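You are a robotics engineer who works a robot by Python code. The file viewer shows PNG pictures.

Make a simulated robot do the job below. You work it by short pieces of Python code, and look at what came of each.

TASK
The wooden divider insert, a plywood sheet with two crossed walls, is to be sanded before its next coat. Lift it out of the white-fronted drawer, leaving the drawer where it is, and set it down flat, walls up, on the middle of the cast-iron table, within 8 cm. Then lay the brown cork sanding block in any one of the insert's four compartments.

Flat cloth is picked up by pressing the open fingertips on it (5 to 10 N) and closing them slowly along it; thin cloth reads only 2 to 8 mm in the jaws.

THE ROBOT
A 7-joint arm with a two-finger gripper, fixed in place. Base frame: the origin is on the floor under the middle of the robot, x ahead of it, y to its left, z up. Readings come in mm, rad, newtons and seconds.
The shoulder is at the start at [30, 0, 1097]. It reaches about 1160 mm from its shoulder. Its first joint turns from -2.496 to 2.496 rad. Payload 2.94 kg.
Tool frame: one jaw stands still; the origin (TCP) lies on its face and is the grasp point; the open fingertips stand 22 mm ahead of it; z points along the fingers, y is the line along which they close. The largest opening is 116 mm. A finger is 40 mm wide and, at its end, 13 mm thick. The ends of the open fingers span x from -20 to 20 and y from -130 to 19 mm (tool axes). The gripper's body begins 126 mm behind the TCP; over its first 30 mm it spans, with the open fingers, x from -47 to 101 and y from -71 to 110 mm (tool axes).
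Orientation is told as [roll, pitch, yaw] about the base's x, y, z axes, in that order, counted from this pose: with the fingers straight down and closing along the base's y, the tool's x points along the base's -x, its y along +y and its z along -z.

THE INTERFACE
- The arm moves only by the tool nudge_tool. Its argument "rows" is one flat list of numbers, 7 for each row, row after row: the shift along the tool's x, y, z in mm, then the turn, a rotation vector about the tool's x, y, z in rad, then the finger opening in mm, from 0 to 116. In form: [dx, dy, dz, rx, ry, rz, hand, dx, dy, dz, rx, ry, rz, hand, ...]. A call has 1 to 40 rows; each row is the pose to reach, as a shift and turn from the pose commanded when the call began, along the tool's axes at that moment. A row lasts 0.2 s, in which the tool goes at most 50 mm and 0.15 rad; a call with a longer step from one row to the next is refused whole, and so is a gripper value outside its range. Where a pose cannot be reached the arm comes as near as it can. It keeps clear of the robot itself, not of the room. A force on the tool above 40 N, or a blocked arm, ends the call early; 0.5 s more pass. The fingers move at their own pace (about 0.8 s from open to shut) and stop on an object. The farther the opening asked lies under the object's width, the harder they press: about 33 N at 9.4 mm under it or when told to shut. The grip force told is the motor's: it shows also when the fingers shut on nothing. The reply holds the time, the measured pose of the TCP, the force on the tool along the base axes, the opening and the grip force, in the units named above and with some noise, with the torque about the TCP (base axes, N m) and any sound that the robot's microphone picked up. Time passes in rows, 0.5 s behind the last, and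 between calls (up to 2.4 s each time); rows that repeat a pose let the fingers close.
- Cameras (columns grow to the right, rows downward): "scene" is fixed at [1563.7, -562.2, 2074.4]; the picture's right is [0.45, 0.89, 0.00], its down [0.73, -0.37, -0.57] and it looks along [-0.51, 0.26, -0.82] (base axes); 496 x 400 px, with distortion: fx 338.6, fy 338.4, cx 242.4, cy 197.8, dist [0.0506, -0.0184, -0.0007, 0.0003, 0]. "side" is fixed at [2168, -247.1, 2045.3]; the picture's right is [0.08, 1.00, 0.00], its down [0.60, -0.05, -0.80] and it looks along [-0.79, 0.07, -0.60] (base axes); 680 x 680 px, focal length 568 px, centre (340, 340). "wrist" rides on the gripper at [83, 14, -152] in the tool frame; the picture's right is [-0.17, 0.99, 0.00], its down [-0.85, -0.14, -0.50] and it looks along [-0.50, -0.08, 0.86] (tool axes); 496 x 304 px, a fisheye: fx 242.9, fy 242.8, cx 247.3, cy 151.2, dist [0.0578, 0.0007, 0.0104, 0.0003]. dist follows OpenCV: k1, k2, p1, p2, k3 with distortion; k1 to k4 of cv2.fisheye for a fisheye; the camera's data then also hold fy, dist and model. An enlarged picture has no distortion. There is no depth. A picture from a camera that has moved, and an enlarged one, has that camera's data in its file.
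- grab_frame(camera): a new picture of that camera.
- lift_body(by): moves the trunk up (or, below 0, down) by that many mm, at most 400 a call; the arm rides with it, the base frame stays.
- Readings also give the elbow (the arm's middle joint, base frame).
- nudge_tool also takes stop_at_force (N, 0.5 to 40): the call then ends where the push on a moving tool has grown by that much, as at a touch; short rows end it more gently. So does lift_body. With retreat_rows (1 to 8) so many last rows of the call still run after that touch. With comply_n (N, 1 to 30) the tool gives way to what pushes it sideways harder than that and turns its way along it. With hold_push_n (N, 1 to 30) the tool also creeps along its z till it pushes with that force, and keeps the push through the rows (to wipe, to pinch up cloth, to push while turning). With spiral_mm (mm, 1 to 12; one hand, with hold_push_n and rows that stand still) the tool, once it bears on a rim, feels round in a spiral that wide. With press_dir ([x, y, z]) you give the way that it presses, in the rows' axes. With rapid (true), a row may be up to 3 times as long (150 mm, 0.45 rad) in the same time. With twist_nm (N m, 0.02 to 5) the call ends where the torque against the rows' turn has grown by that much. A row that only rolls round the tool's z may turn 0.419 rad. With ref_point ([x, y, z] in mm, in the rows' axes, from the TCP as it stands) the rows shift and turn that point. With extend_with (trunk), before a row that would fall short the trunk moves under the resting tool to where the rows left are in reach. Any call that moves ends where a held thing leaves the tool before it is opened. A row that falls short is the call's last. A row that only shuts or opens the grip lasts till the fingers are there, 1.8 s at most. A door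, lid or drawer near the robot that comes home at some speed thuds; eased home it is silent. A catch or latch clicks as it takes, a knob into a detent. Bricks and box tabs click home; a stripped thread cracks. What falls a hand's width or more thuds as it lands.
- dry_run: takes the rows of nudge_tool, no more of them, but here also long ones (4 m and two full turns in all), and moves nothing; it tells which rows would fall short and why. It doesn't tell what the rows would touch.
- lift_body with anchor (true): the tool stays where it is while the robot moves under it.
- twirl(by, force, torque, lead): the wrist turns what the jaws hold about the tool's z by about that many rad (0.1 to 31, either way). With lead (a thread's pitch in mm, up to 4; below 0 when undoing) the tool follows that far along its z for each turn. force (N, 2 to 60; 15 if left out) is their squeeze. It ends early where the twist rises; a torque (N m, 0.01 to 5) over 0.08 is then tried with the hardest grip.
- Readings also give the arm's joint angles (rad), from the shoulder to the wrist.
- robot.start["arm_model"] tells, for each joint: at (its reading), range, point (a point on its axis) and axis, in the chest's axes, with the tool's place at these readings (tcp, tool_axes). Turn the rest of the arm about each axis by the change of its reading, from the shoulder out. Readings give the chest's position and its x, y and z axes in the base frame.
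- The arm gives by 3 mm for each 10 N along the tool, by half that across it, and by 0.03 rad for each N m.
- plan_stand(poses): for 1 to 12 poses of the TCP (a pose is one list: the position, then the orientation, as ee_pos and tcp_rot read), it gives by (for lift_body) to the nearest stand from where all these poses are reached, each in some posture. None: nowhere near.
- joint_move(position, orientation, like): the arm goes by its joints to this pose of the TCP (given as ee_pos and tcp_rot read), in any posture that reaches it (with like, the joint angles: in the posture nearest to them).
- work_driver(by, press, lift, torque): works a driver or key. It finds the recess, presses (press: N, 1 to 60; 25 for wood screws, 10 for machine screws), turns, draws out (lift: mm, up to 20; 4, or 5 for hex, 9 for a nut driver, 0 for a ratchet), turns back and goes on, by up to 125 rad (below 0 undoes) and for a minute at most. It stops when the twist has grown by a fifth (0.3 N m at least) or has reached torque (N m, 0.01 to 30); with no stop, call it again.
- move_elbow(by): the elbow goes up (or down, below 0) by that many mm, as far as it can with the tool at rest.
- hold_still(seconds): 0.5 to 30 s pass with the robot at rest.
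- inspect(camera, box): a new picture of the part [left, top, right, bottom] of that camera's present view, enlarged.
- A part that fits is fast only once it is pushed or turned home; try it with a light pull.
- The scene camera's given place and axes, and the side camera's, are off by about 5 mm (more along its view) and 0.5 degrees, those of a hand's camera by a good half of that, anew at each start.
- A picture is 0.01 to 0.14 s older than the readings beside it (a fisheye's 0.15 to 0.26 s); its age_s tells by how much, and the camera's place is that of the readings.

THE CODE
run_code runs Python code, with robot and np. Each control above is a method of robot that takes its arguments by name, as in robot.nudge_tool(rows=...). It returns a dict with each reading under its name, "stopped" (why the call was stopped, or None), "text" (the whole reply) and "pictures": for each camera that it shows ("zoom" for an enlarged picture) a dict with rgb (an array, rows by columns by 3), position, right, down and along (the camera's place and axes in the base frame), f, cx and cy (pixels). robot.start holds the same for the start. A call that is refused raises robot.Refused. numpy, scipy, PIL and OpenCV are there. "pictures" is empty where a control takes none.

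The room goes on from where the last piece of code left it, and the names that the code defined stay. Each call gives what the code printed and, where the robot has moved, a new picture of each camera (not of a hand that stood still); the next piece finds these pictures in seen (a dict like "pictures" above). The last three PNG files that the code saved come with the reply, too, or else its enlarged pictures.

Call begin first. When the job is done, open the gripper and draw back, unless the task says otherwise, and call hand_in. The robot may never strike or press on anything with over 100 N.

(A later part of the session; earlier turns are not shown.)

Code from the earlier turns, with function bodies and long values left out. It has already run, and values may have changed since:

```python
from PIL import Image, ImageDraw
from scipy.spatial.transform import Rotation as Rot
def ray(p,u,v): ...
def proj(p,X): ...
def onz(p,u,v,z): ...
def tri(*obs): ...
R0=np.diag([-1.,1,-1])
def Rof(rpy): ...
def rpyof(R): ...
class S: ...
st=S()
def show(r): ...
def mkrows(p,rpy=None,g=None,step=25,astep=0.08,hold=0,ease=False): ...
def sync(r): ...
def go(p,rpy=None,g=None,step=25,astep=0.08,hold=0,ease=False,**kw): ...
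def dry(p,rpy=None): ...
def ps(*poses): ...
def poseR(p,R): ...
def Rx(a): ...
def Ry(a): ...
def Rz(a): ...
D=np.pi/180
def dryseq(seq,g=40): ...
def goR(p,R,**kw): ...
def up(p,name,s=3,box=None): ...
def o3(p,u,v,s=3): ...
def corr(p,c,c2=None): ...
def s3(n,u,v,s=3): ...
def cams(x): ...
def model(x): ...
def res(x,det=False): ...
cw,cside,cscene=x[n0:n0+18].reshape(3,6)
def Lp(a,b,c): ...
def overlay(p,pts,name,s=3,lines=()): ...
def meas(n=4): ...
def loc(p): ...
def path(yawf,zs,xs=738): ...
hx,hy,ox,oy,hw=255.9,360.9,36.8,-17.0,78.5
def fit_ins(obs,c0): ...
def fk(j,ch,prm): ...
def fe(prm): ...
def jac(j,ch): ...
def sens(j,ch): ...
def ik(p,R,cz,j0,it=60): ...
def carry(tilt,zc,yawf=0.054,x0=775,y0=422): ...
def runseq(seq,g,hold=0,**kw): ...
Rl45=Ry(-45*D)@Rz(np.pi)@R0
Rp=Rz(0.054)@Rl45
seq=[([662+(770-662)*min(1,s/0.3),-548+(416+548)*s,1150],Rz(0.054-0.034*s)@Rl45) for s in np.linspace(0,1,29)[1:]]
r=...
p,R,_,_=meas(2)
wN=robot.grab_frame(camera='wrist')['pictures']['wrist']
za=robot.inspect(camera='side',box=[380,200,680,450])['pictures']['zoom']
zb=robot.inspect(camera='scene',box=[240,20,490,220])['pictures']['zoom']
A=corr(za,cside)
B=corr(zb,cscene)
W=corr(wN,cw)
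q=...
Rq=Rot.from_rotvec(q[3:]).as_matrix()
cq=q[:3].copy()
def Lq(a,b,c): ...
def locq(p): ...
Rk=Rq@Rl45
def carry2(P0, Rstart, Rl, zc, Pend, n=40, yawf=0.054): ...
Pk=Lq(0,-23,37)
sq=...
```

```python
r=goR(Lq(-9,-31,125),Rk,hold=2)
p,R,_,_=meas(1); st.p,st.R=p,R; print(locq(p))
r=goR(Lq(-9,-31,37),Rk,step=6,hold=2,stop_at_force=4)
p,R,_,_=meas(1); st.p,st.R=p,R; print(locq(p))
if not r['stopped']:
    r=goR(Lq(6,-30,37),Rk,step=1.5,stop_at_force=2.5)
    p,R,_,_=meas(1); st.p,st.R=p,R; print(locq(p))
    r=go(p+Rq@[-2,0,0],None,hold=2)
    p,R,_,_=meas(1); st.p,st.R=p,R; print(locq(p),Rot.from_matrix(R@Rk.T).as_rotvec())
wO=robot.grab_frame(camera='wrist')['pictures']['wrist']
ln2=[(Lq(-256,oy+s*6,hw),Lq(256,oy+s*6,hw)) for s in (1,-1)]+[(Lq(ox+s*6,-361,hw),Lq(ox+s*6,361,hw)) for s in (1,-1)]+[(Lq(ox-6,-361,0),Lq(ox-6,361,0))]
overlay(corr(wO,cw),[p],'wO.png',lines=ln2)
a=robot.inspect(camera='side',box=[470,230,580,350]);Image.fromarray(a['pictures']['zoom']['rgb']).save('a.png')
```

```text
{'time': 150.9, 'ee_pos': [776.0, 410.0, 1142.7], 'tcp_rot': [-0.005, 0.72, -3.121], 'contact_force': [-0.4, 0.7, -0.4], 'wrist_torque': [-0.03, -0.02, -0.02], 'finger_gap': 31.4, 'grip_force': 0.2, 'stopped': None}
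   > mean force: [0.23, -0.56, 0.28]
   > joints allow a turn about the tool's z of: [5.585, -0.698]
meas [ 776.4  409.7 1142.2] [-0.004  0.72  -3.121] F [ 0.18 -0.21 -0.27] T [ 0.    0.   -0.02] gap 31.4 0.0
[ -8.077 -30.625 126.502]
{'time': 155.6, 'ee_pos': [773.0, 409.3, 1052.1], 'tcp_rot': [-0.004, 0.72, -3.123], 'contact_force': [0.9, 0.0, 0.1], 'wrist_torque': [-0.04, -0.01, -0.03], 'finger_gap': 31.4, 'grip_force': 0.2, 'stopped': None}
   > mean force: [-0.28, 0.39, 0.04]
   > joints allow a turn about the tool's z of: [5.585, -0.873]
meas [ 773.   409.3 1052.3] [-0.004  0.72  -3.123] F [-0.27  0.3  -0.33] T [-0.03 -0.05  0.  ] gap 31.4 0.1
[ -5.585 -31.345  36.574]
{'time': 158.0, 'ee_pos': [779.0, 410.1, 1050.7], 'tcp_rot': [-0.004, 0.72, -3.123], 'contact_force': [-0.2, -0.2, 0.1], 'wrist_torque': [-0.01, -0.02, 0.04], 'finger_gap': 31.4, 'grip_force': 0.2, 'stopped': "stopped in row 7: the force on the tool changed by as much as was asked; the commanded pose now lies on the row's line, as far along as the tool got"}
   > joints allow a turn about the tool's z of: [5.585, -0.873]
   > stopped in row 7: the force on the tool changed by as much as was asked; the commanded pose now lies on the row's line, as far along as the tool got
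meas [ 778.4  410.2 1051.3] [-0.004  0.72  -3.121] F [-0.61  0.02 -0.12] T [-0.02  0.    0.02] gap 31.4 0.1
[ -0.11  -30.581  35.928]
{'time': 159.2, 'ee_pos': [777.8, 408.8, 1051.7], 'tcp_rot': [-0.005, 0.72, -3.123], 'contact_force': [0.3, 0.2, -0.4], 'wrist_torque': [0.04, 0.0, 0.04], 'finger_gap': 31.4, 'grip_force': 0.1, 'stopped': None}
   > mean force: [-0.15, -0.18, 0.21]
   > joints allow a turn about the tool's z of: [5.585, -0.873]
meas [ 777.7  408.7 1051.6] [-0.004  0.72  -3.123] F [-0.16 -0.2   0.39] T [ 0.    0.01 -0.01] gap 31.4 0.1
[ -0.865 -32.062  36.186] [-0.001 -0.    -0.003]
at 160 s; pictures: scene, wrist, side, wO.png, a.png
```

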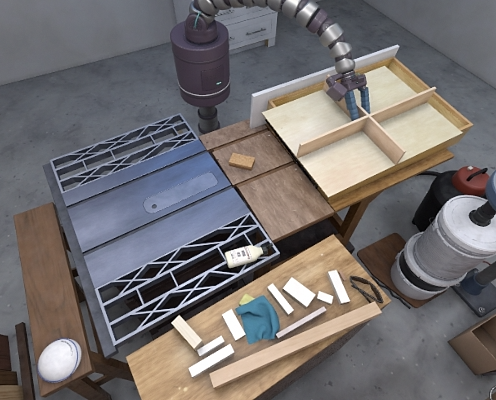

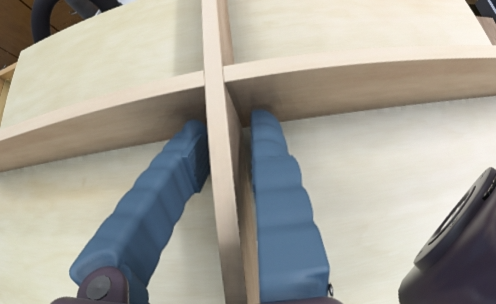

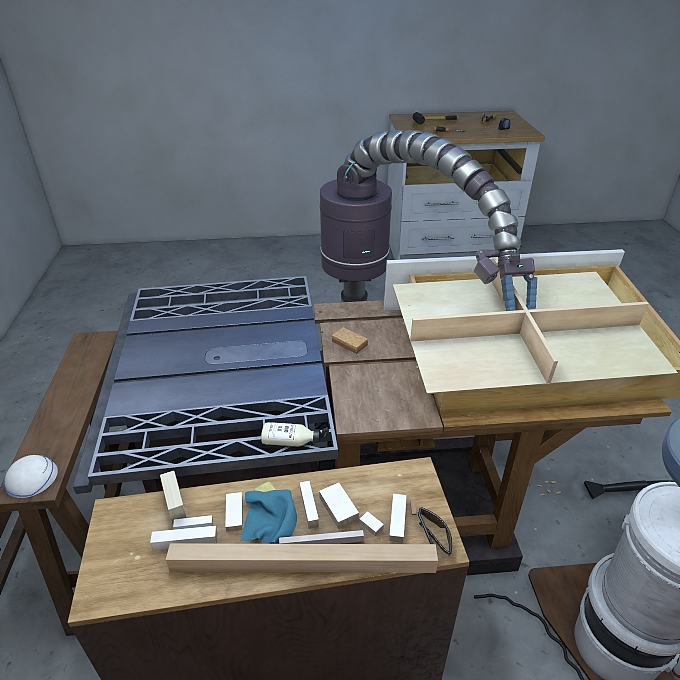

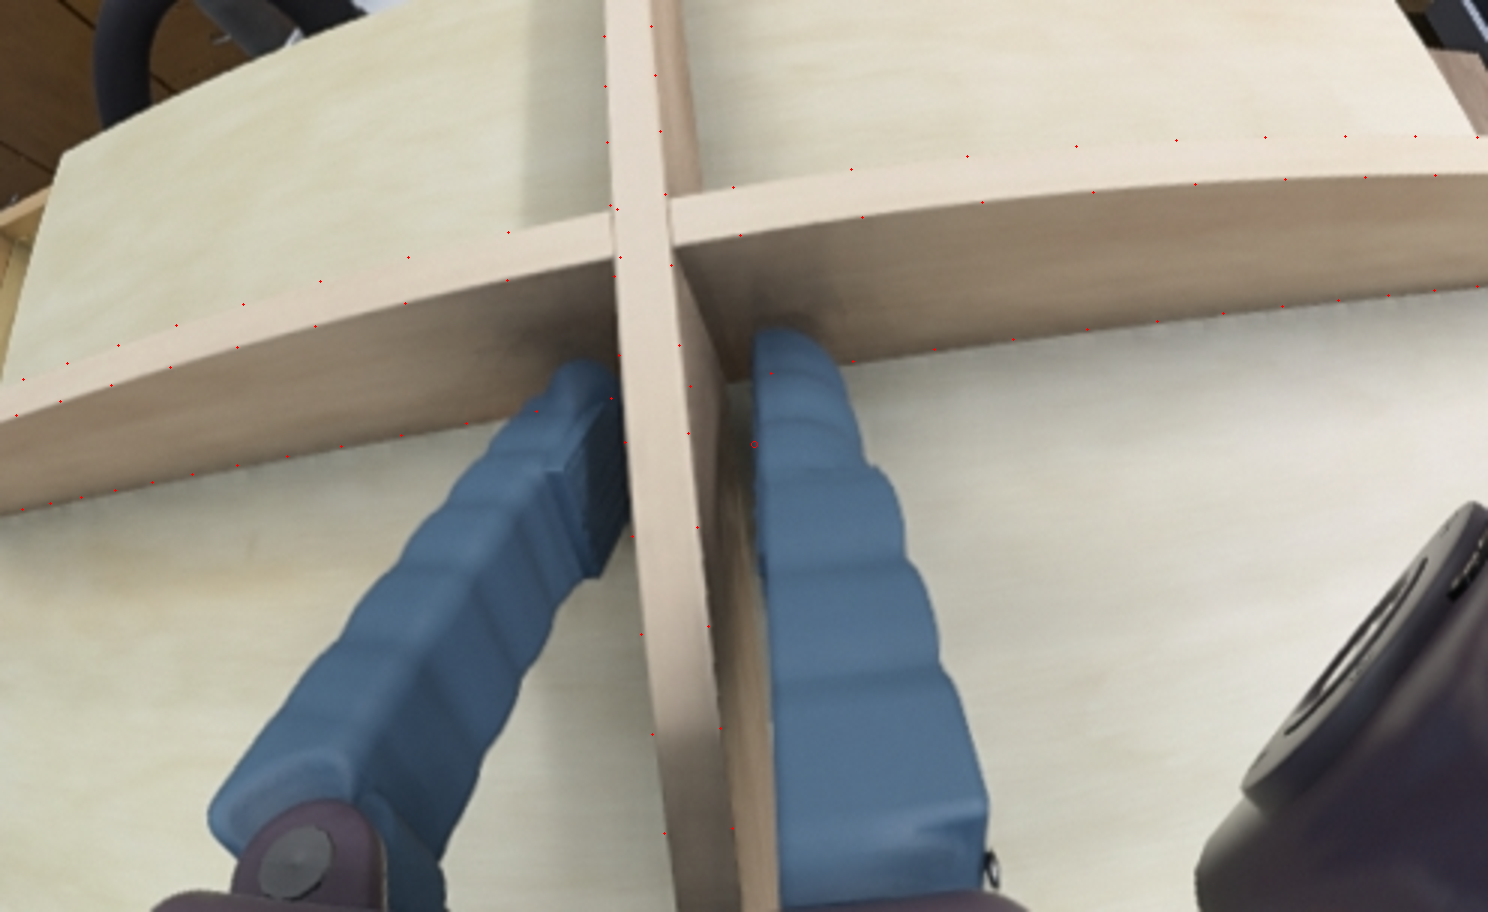

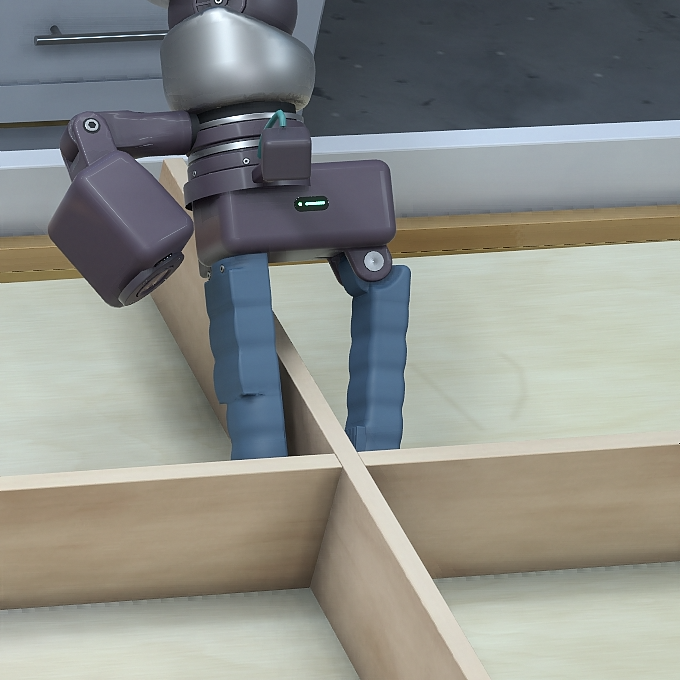

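```python
r=go(p+Rq@[-0.7,12,0],None,step=1,stop_at_force=2.5)
p,R,_,_=meas(1); st.p,st.R=p,R; print(locq(p))
if abs(locq(p)[1]+22.5)<2.5:
    r=go(st.p,None,g=16,hold=2)
    r=go(st.p,None,g=0,hold=4); print(r['joint angles'],r['chest position'])
    p,R,_,_=meas(2); st.p,st.R=p,R; print(locq(p))
    Rl2=Rq.T@R; print(rpyof(Rl2))
    sq=carry2(p,R,Rl2,1135,np.array([662,-548,985.]),n=38)
    print(dryseq(sq+[([662,-548,910],sq[-1][1])],g=0))
wP=robot.grab_frame(camera='wrist')['pictures']['wrist']; up(wP,'wP.png')
```

```text
{'time': 163.1, 'ee_pos': [775.9, 419.4, 1050.5], 'tcp_rot': [-0.004, 0.72, -3.121], 'contact_force': [0.1, -1.8, 0.5], 'wrist_torque': [-0.05, 0.01, 0.02], 'finger_gap': 31.4, 'grip_force': 0.0, 'stopped': "stopped in row 13: the force on the tool changed by as much as was asked; the commanded pose now lies on the row's line, as far along as the tool got"}
   > joints allow a turn about the tool's z of: [5.585, -0.873]
   > stopped in row 13: the force on the tool changed by as much as was asked; the commanded pose now lies on the row's line, as far along as the tool got
meas [ 776.   419.5 1050.5] [-0.001  0.719 -3.12 ] F [-0.65 -1.53  0.75] T [-0.04  0.02  0.01] gap 31.4 0.0
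[ -2.223 -21.229  34.945]
{'time': 164.5, 'ee_pos': [776.0, 419.5, 1050.9], 'tcp_rot': [-0.003, 0.717, -3.119], 'contact_force': [-0.1, -2.9, -0.7], 'wrist_torque': [0.04, 0.01, 0.03], 'finger_gap': 15.4, 'grip_force': 0.1, 'stopped': None}
   > mean force: [-0.17, -2.27, -0.91]
   > joints allow a turn about the tool's z of: [5.585, -0.873]
{'time': 165.9, 'ee_pos': [776.5, 421.0, 1051.6], 'tcp_rot': [-0.001, 0.721, -3.117], 'contact_force': [5.8, 2.5, -0.5], 'wrist_torque': [-0.63, -0.07, -0.34], 'finger_gap': 11.6, 'grip_force': 32.4, 'stopped': None}
   > mean force: [-0.18, -1.82, 0.59]
   > joints allow a turn about the tool's z of: [5.585, -0.873]
[-0.864, 0.445, 0.143, 0.152, -0.709, 0.218, -2.149] [3.4, 3.1, 1243.3]
meas [ 775.8   420.45 1051.55] [-0.003  0.721 -3.118] F [-0.275 -0.71   1.395] T [ 0.65 -0.39  0.85] gap 11.6 33.2
[ -2.468 -20.27   35.977]
[ 0.003  0.786 -3.139]
every row is in reach
at 167 s; pictures: scene, wrist, side, wP.png
```

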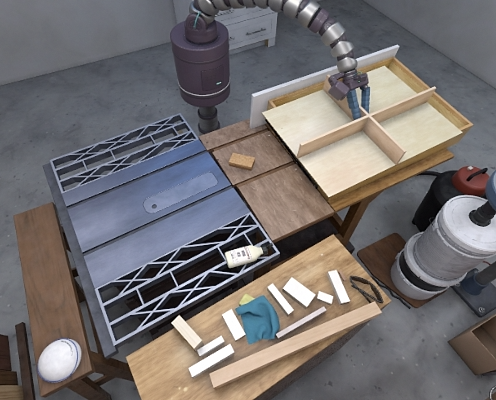

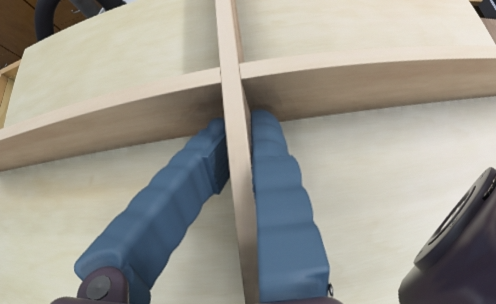

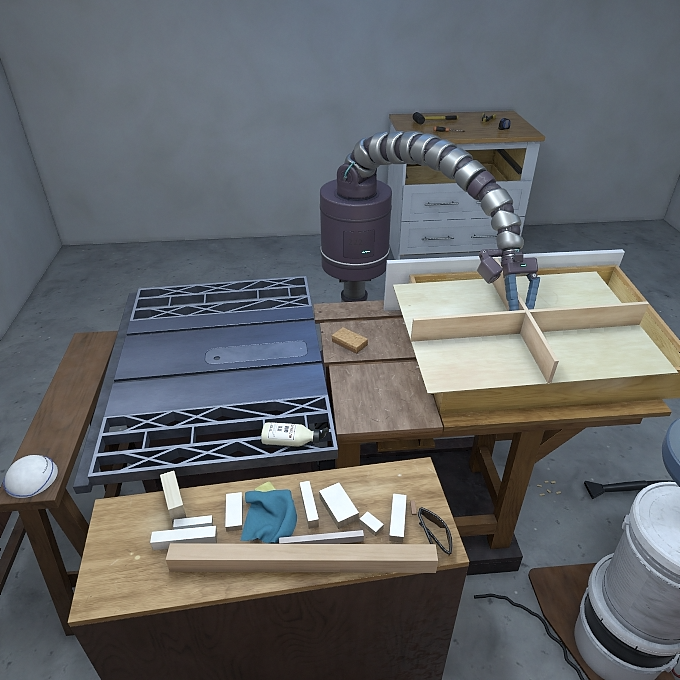

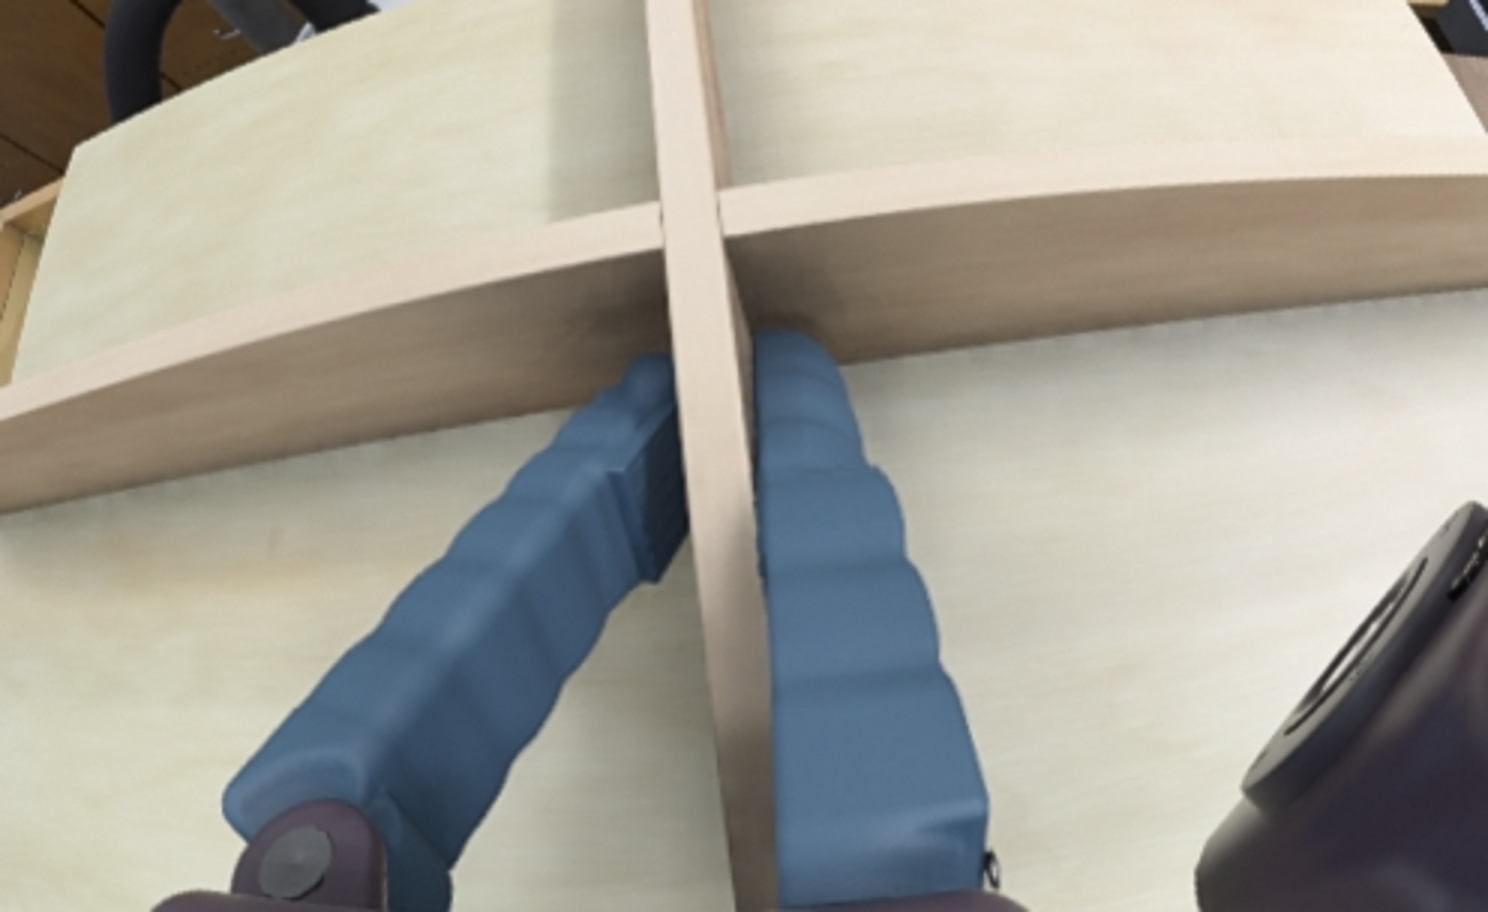

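```python
r=runseq(sq,0); print(r['text'])
wQ=robot.grab_frame(camera='wrist')['pictures']['wrist']
if not r['stopped'] and 'out of reach' not in r['text'] and r['finger_gap']>8:
    for k in range(3):
        r=go([st.p[0],st.p[1],918],None,step=5,stop_at_force=13)
        if r['contact_force'][2]>-9 or not r['stopped']: break
    print(r['joint angles'],r['chest position'])
    p,R,F,T=meas(1)
up(wQ,'wQ.png',2)
za=robot.inspect(camera='side',box=[60,230,400,510])['pictures']['zoom'];Image.fromarray(za['rgb']).save('a.png')
zb=robot.inspect(camera='scene',box=[40,100,300,360])['pictures']['zoom'];Image.fromarray(zb['rgb']).save('b.png')
```

```text
time: 175.1
ee_pos: [660.6, -550.9, 982.4]
tcp_rot: [0.003, 0.775, -3.077]
contact_force: [-1.5, -0.4, -19.7]
wrist_torque: [-0.48, 0.25, -0.29]
finger_gap: 11.6
grip_force: 32.6
joint angles: [1.066, 0.508, -0.075, 0.106, -2.288, -0.297, -1.44]
elbow: [305.5, -409.1, 1305.6]
joints allow a turn about the tool's z of: [4.363, -1.92]
trunk travel left (down, up): [-338.0, 152.0]
chest position: [2.9, -3.6, 1234.8]
chest axes: [[1.0, 0.0, -0.0026], [0.0, 1.0, 0.0035], [0.0026, -0.0035, 1.0]]
{'time': 178.4, 'ee_pos': [660.8, -549.2, 928.9], 'tcp_rot': [-0.003, 0.79, -3.09], 'contact_force': [2.7, 0.1, -10.4], 'wrist_torque': [0.27, 0.11, 0.8], 'finger_gap': 11.2, 'grip_force': 32.4, 'stopped': "stopped in row 14: the force on the tool changed by as much as was asked; the commanded pose now lies on the row's line, as far along as the tool got"}
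   > joints allow a turn about the tool's z of: [4.538, -1.745]
   > stopped in row 14: the force on the tool changed by as much as was asked; the commanded pose now lies on the row's line, as far along as the tool got
{'time': 179.4, 'ee_pos': [661.4, -551.0, 928.8], 'tcp_rot': [-0.001, 0.788, -3.088], 'contact_force': [1.2, 0.3, -13.3], 'wrist_torque': [-0.5, -0.38, 0.22], 'finger_gap': 11.5, 'grip_force': 32.6, 'stopped': "stopped in row 3: the force on the tool changed by as much as was asked; the commanded pose now lies on the row's line, as far along as the tool got"}
   > joints allow a turn about the tool's z of: [4.538, -1.745]
   > stopped in row 3: the force on the tool changed by as much as was asked; the commanded pose now lies on the row's line, as far along as the tool got
{'time': 180.5, 'ee_pos': [660.9, -550.8, 929.5], 'tcp_rot': [-0.001, 0.784, -3.085], 'contact_force': [0.1, 1.0, -12.0], 'wrist_torque': [-0.64, -0.32, -0.18], 'finger_gap': 11.5, 'grip_force': 32.4, 'stopped': "stopped in row 3: the force on the tool changed by as much as was asked; the commanded pose now lies on the row's line, as far along as the tool got"}
   > joints allow a turn about the tool's z of: [4.538, -1.745]
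   > stopped in row 3: the force on the tool changed by as much as was asked; the commanded pose now lies on the row's line, as far along as the tool got
[1.07, 0.557, -0.073, 0.077, -2.286, -0.291, -1.461] [2.6, -1.7, 1234.1]
meas [ 662.3 -551.3  929.1] [ 0.     0.781 -3.085] F [ -1.59   0.54 -10.8 ] T [0.72 0.14 0.77] gap 11.5 33.0
at 181 s; pictures: scene, wrist, side, wQ.png, a.png, b.png
```

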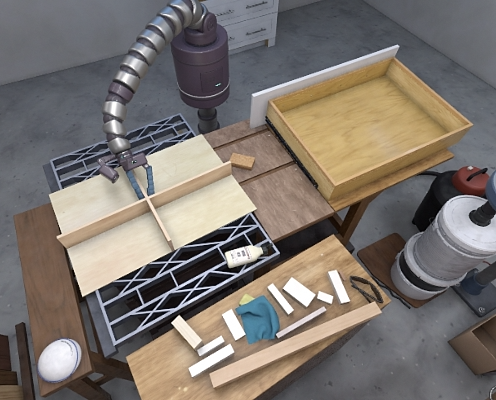

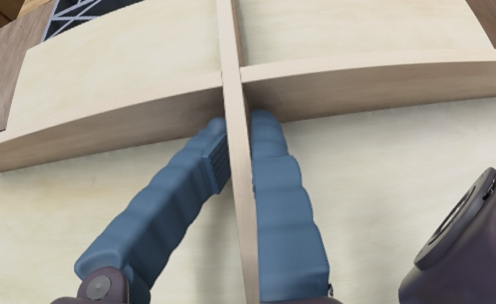

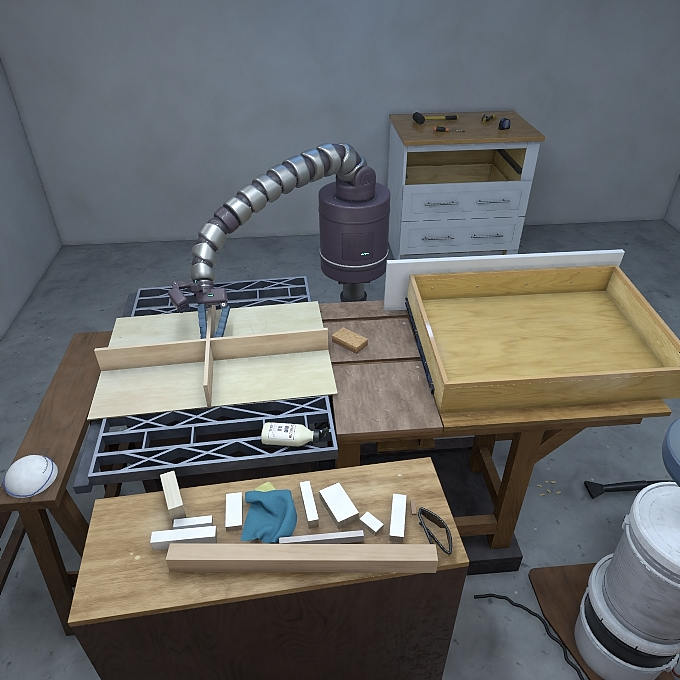

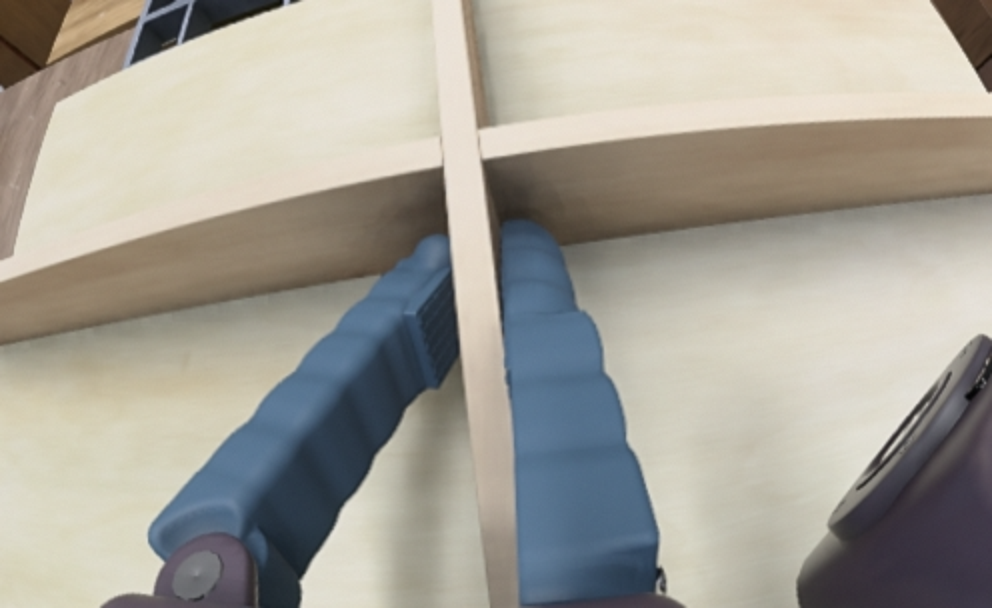

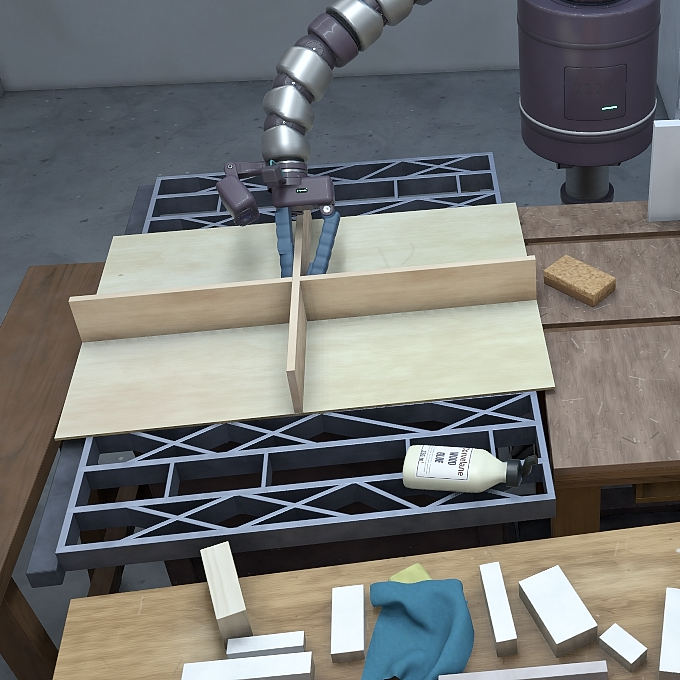

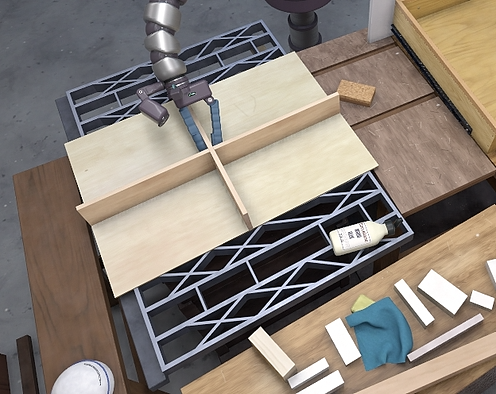

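```python
st.p,st.R=p,R
for k in range(4):
    r=go(st.p+[0,0,-2.2],None,step=1.1,hold=3)
    if r.get('mean force',r['contact_force'])[2]>-2.5: break
r=go(st.p,None,g=17,hold=2)
r=go(st.p+Rz(0.054)@[-3,-6,0],None,g=34,step=2,hold=2)
p,R,F,T=meas(1); st.p,st.R=p,R
r=go(p+[-25,0,120],None,step=10,hold=2,stop_at_force=5)
wR=robot.grab_frame(camera='wrist')['pictures']['wrist']; up(wR,'wR.png')
za=robot.inspect(camera='side',box=[60,230,400,510])['pictures']['zoom'];Image.fromarray(za['rgb']).save('a.png')
zb=robot.inspect(camera='scene',box=[40,100,300,360])['pictures']['zoom'];Image.fromarray(zb['rgb']).save('b.png')
```

```text
{'time': 182.3, 'ee_pos': [661.5, -550.6, 929.6], 'tcp_rot': [-0.003, 0.784, -3.083], 'contact_force': [-1.4, 1.3, -3.8], 'wrist_torque': [-0.17, 0.49, 0.16], 'finger_gap': 11.2, 'grip_force': 32.2, 'stopped': None}
   > mean force: [-0.33, 0.81, -5.19]
   > joints allow a turn about the tool's z of: [4.363, -1.745]
{'time': 183.6, 'ee_pos': [660.9, -550.3, 930.1], 'tcp_rot': [-0.003, 0.786, -3.084], 'contact_force': [0.1, 2.4, 1.0], 'wrist_torque': [-0.48, -0.38, -0.08], 'finger_gap': 11.5, 'grip_force': 32.8, 'stopped': None}
   > mean force: [-0.54, 1.72, 2.2]
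   > joints allow a turn about the tool's z of: [4.538, -1.745]
{'time': 186.9, 'ee_pos': [658.8, -547.7, 931.6], 'tcp_rot': [-0.002, 0.783, -3.078], 'contact_force': [0.1, -5.5, -0.8], 'wrist_torque': [0.15, -0.02, 0.24], 'finger_gap': 17.1, 'grip_force': 0.0, 'stopped': None}
   > mean force: [-0.03, -1.12, -1.32]
   > joints allow a turn about the tool's z of: [4.538, -1.92]
{'time': 188.3, 'ee_pos': [660.3, -553.8, 924.0], 'tcp_rot': [-0.008, 0.783, -3.094], 'contact_force': [0.7, -0.3, 0.3], 'wrist_torque': [-0.06, 0.0, 0.0], 'finger_gap': 34.2, 'grip_force': 0.0, 'stopped': None}
   > mean force: [-0.24, -0.5, -0.31]
   > joints allow a turn about the tool's z of: [4.538, -1.745]
meas [ 660.2 -553.9  924.1] [-0.008  0.783 -3.094] F [ 0.2   0.2  -0.18] T [-0.01  0.01 -0.01] gap 34.2 0.0
{'time': 194.3, 'ee_pos': [634.8, -553.3, 1043.9], 'tcp_rot': [-0.008, 0.783, -3.094], 'contact_force': [-0.2, 0.0, -0.2], 'wrist_torque': [0.0, -0.01, -0.02], 'finger_gap': 34.2, 'grip_force': 0.0, 'stopped': None}
   > mean force: [0.1, 0.34, 0.37]
   > joints allow a turn about the tool's z of: [4.538, -2.094]
at 194 s; pictures: scene, wrist, side, wR.png, a.png, b.png
```

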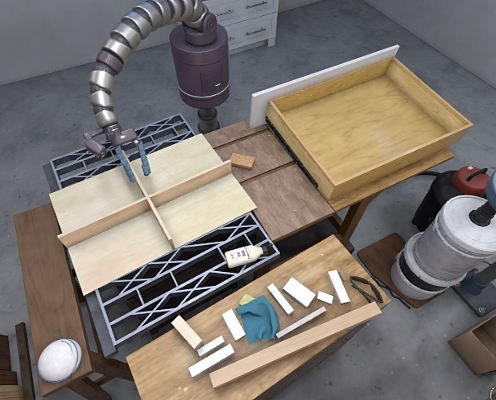

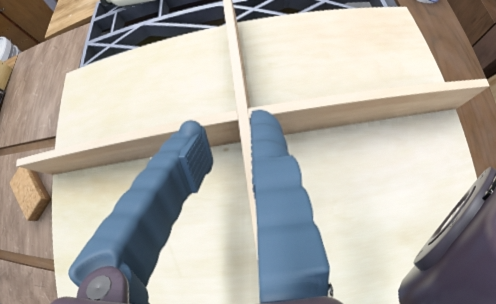

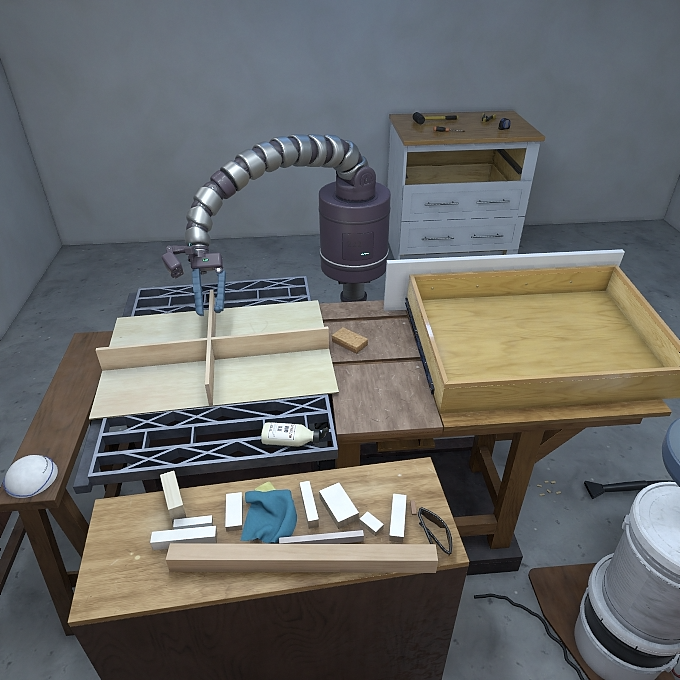

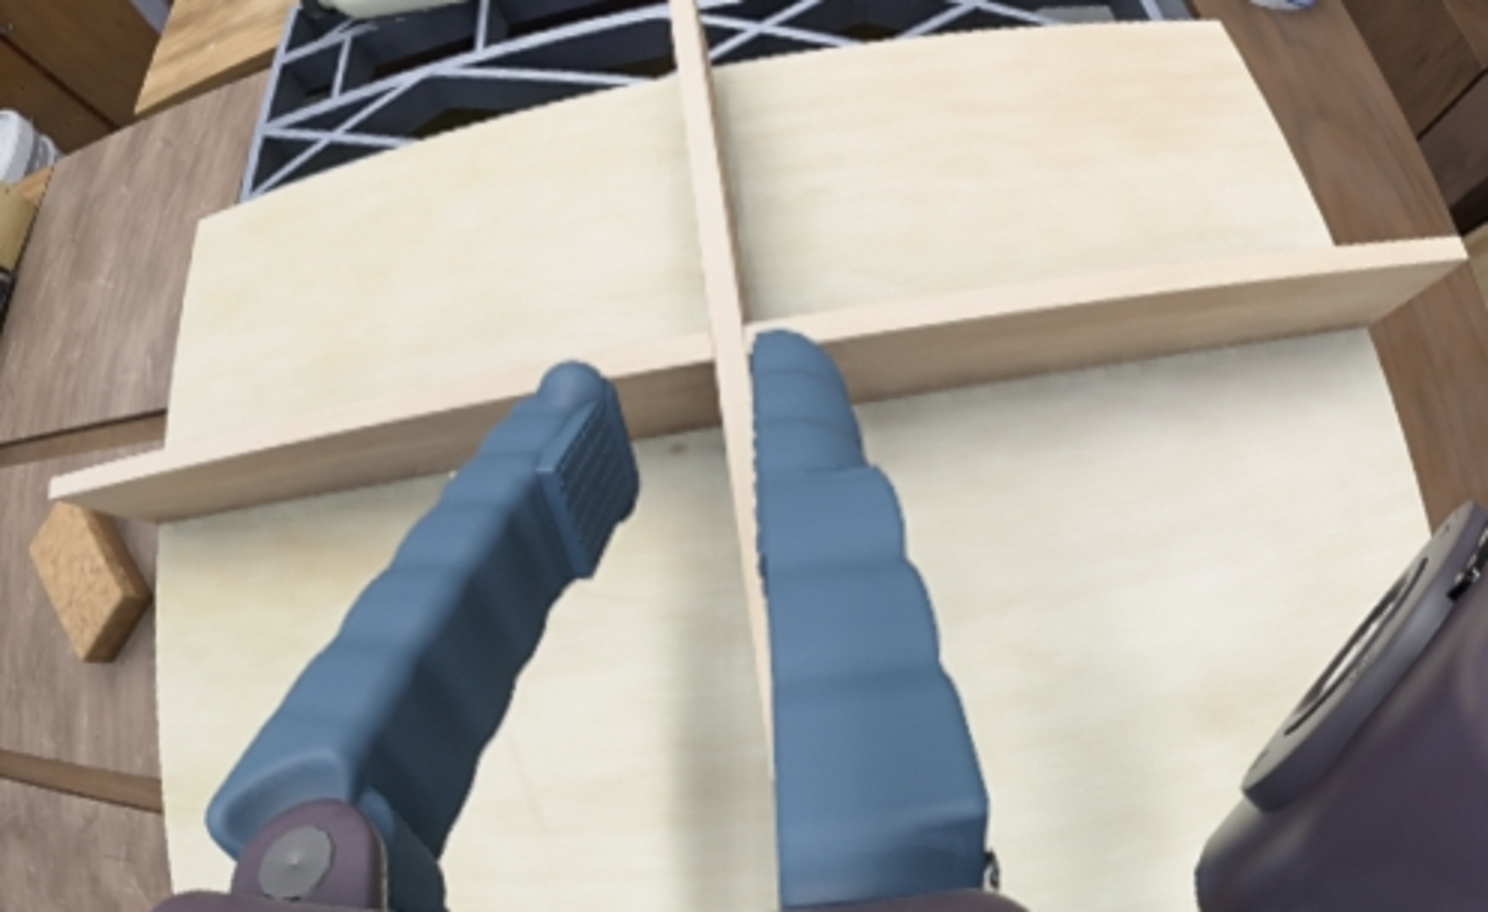

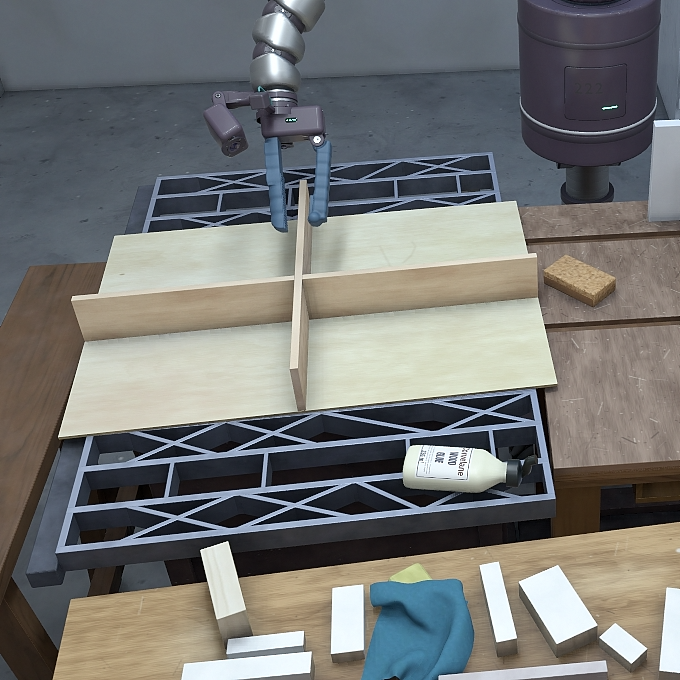

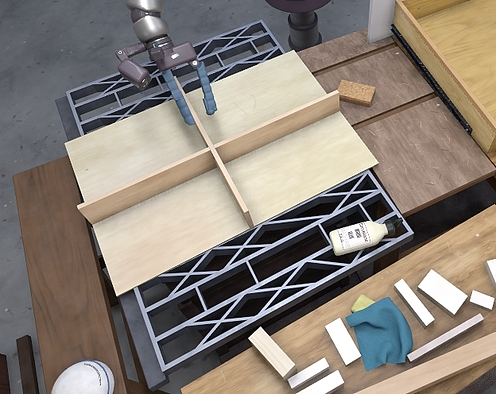

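```python
A=corr(za,cside);B=corr(zb,cscene);W=corr(wR,cw)
q=fit_ins([('f--',(A,115,235)),('f-+',(A,515,201)),('f+-',(A,58,437)),('f++',(A,556,384)),('-y',(A,72,298)),('+y',(A,536,256)),('+x',(A,294,368)),('cross',(A,299,277)),('-x',(A,304,181)),
('f--',(B,65,144)),('f-+',(B,296,51)),('f++',(B,378,162)),('f+-',(B,116,296)),('+y',(B,338,93)),('-y',(B,78,207)),('cross',(B,212,148)),
('f++',o3(W,200,221)),('f+-',o3(W,1219,21)),('cross',o3(W,729,342)),('fy+',o3(W,159,523)),('fy-',o3(W,1366,326)),('+y',o3(W,51,489)),('-y',o3(W,1463,248))],[660,-530,885])
Rq=Rot.from_rotvec(q[3:]).as_matrix(); cq=q[:3].copy()
print('off the table middle',cq[:2]-[669.5,-518.5])
p,R,F,T=meas(1); st.p,st.R=p,R
for yw in (225,45):
    Rb=Rz(yw*D)@R0
    print(yw,dryseq([([630,-500,1120],st.R),([620,-200,1120],Rz((183+yw)/2*D)@Ry(0.4)@R0),([620,-90,1100],Rb),([636,-86,890],Rb),([636,-86,1030],Rb),([545,-360,1030],Rb),([545,-360,905],Rb)],g=80))
    print(ps(poseR([612,-61,890],Rb),poseR([612,-61,1050],Rb),poseR([540,-360,1050],Rb),poseR([540,-360,905],Rb)))
```

```text
fit [ 660.868 -525.228  885.84     0.001   -0.003    0.066] rms 1.04
off the table middle [-8.632 -6.728]
meas [ 634.7 -553.3 1043.9] [-0.008  0.783 -3.094] F [-0.1  -0.22  0.28] T [-0.01  0.02 -0.01] gap 34.2 0.0
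225 would fall short: row 4, 7 (row 4: joint 5 at its end (1 is at the shoulder); short by 6.0 mm and 0.0 rad; another posture of the arm reaches the last pose; with extend_with the robot looks for a place from which the rows are in reach)
0.0
45 would fall short: row 4, 7 (row 4: joint 5 at its end (1 is at the shoulder); short by 4.0 mm and 0.0 rad; another posture of the arm reaches the last pose; with extend_with the robot looks for a place from which the rows are in reach)
0.0
at 195 s; pictures: scene, wrist, side
```

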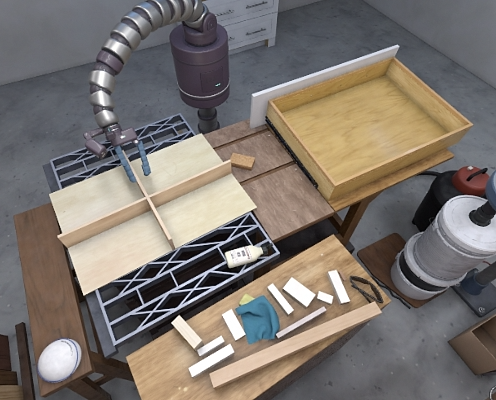

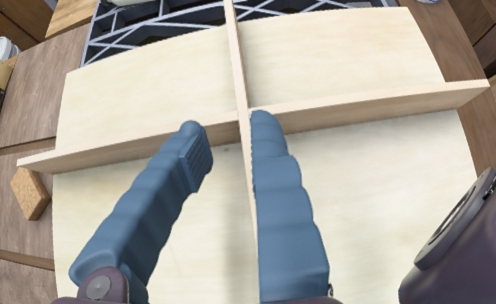

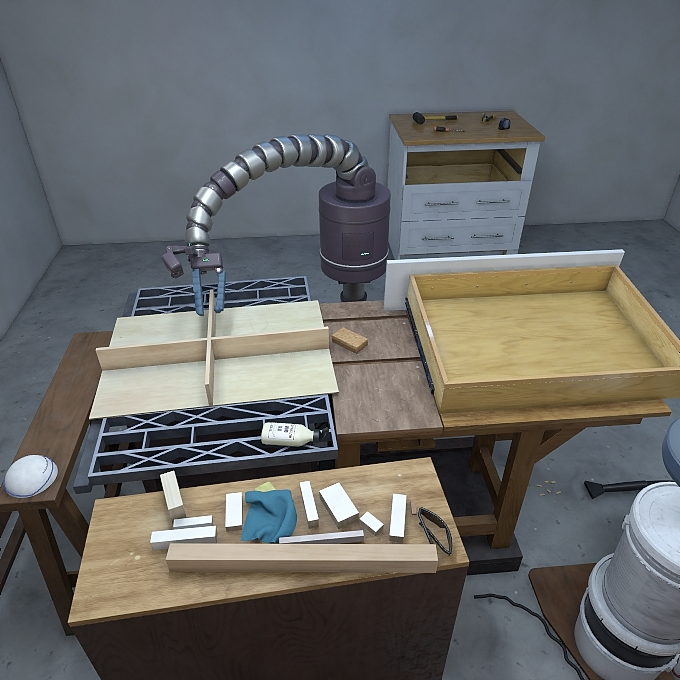

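```python
print(dryseq([([630,-500,1130],st.R),([620,-330,1200],st.R)],g=85))
r=go([630,-510,1130],None,g=85)
r=go([620,-330,1200],None)
r=robot.joint_move(position=[600,-150,1180],orientation=[0,0,0.785],like=[0.25,0.25,0,0.25,0,0.5,-1.0]); print(r['text'])
p,R,F,T=meas(1); st.p,st.R=p,R
Rb=Rz(45*D)@R0
print(dryseq([([612,-61,1000],Rb),([612,-61,885],Rb),([612,-61,1030],Rb),([520,-340,1030],Rb),([520,-340,900],Rb)],g=85))
```

```text
every row is in reach
{'time': 196.2, 'ee_pos': [630.9, -511.6, 1129.0], 'tcp_rot': [0.004, 0.783, -3.083], 'contact_force': [-0.1, 0.4, 0.0], 'wrist_torque': [0.01, -0.03, -0.05], 'finger_gap': 85.2, 'grip_force': 0.1, 'stopped': None}
   > joints allow a turn about the tool's z of: [4.363, -2.094]
{'time': 198.4, 'ee_pos': [620.6, -328.6, 1197.7], 'tcp_rot': [-0.004, 0.786, -3.091], 'contact_force': [-0.2, 0.2, 0.1], 'wrist_torque': [0.0, 0.0, -0.01], 'finger_gap': 85.2, 'grip_force': 0.1, 'stopped': None}
   > joints allow a turn about the tool's z of: [4.712, -1.745]
time: 202.5
ee_pos: [599.5, -149.5, 1179.3]
tcp_rot: [0.001, -0.002, 0.788]
contact_force: [0.7, 0.1, -0.5]
wrist_torque: [-0.02, -0.04, 0.01]
finger_gap: 85.2
grip_force: 0.1
joint angles: [0.164, 0.244, 0.072, 0.258, -0.106, 0.456, -1.026]
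elbow: [392.2, -99.7, 1574.6]
trunk travel left (down, up): [-328.0, 162.0]
chest position: [3.1, -1.2, 1234.1]
chest axes: [[1.0, 0.0001, -0.0019], [-0.0001, 1.0, 0.0006], [0.0019, -0.0006, 1.0]]
meas [ 599.5 -149.5 1179.2] [ 0.001 -0.002  0.788] F [-0.27  0.3   0.07] T [ 0.02  0.02 -0.04] gap 85.2 0.1
every row is in reach
at 203 s; pictures: scene, wrist, side
```

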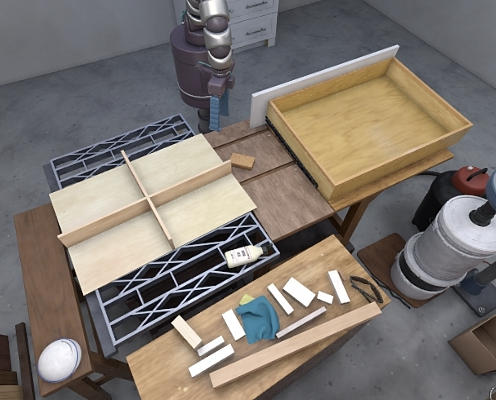

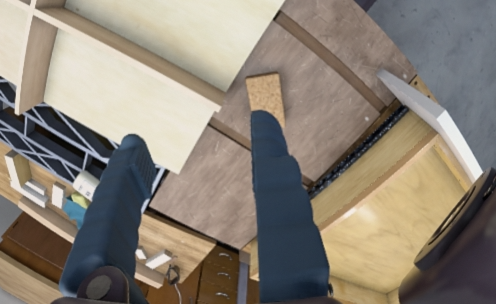

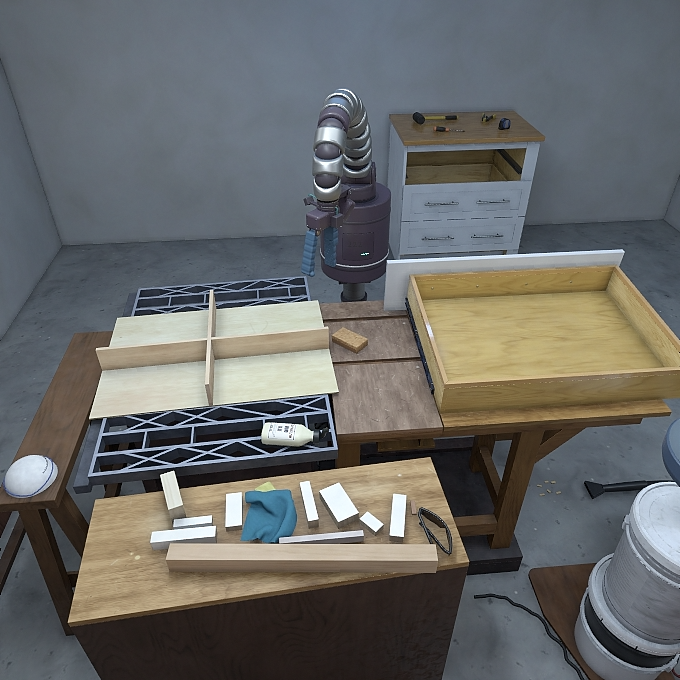

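```python
bc=np.array([636.5,-86,0]); yb=Rb[:,1]
r=goR(bc+yb*38+[0,0,985],Rb,hold=3,step=20)
p,R,F,T=meas(1); st.p,st.R=p,R
wS=robot.grab_frame(camera='wrist')['pictures']['wrist']
bk=[np.array(v,float) for v in ([577,-103,897],[652.7,-27,897],[696.5,-68.5,897],[620,-145.5,897])]
overlay(corr(wS,cw),bk,'wS.png')
```

```text
{'time': 206.5, 'ee_pos': [608.5, -59.9, 985.1], 'tcp_rot': [0.001, 0.003, 0.785], 'contact_force': [0.1, 0.1, -0.4], 'wrist_torque': [0.04, 0.0, -0.04], 'finger_gap': 85.2, 'grip_force': 0.0, 'stopped': None}
   > mean force: [0.21, 0.34, -0.45]
   > joints allow a turn about the tool's z of: [3.84, -2.094]
meas [608.5 -59.9 985.1] [0.001 0.003 0.785] F [-0.22 -0.14 -0.12] T [-0.01  0.02 -0.01] gap 85.2 0.1
at 207 s; pictures: scene, wrist, side, wS.png
```

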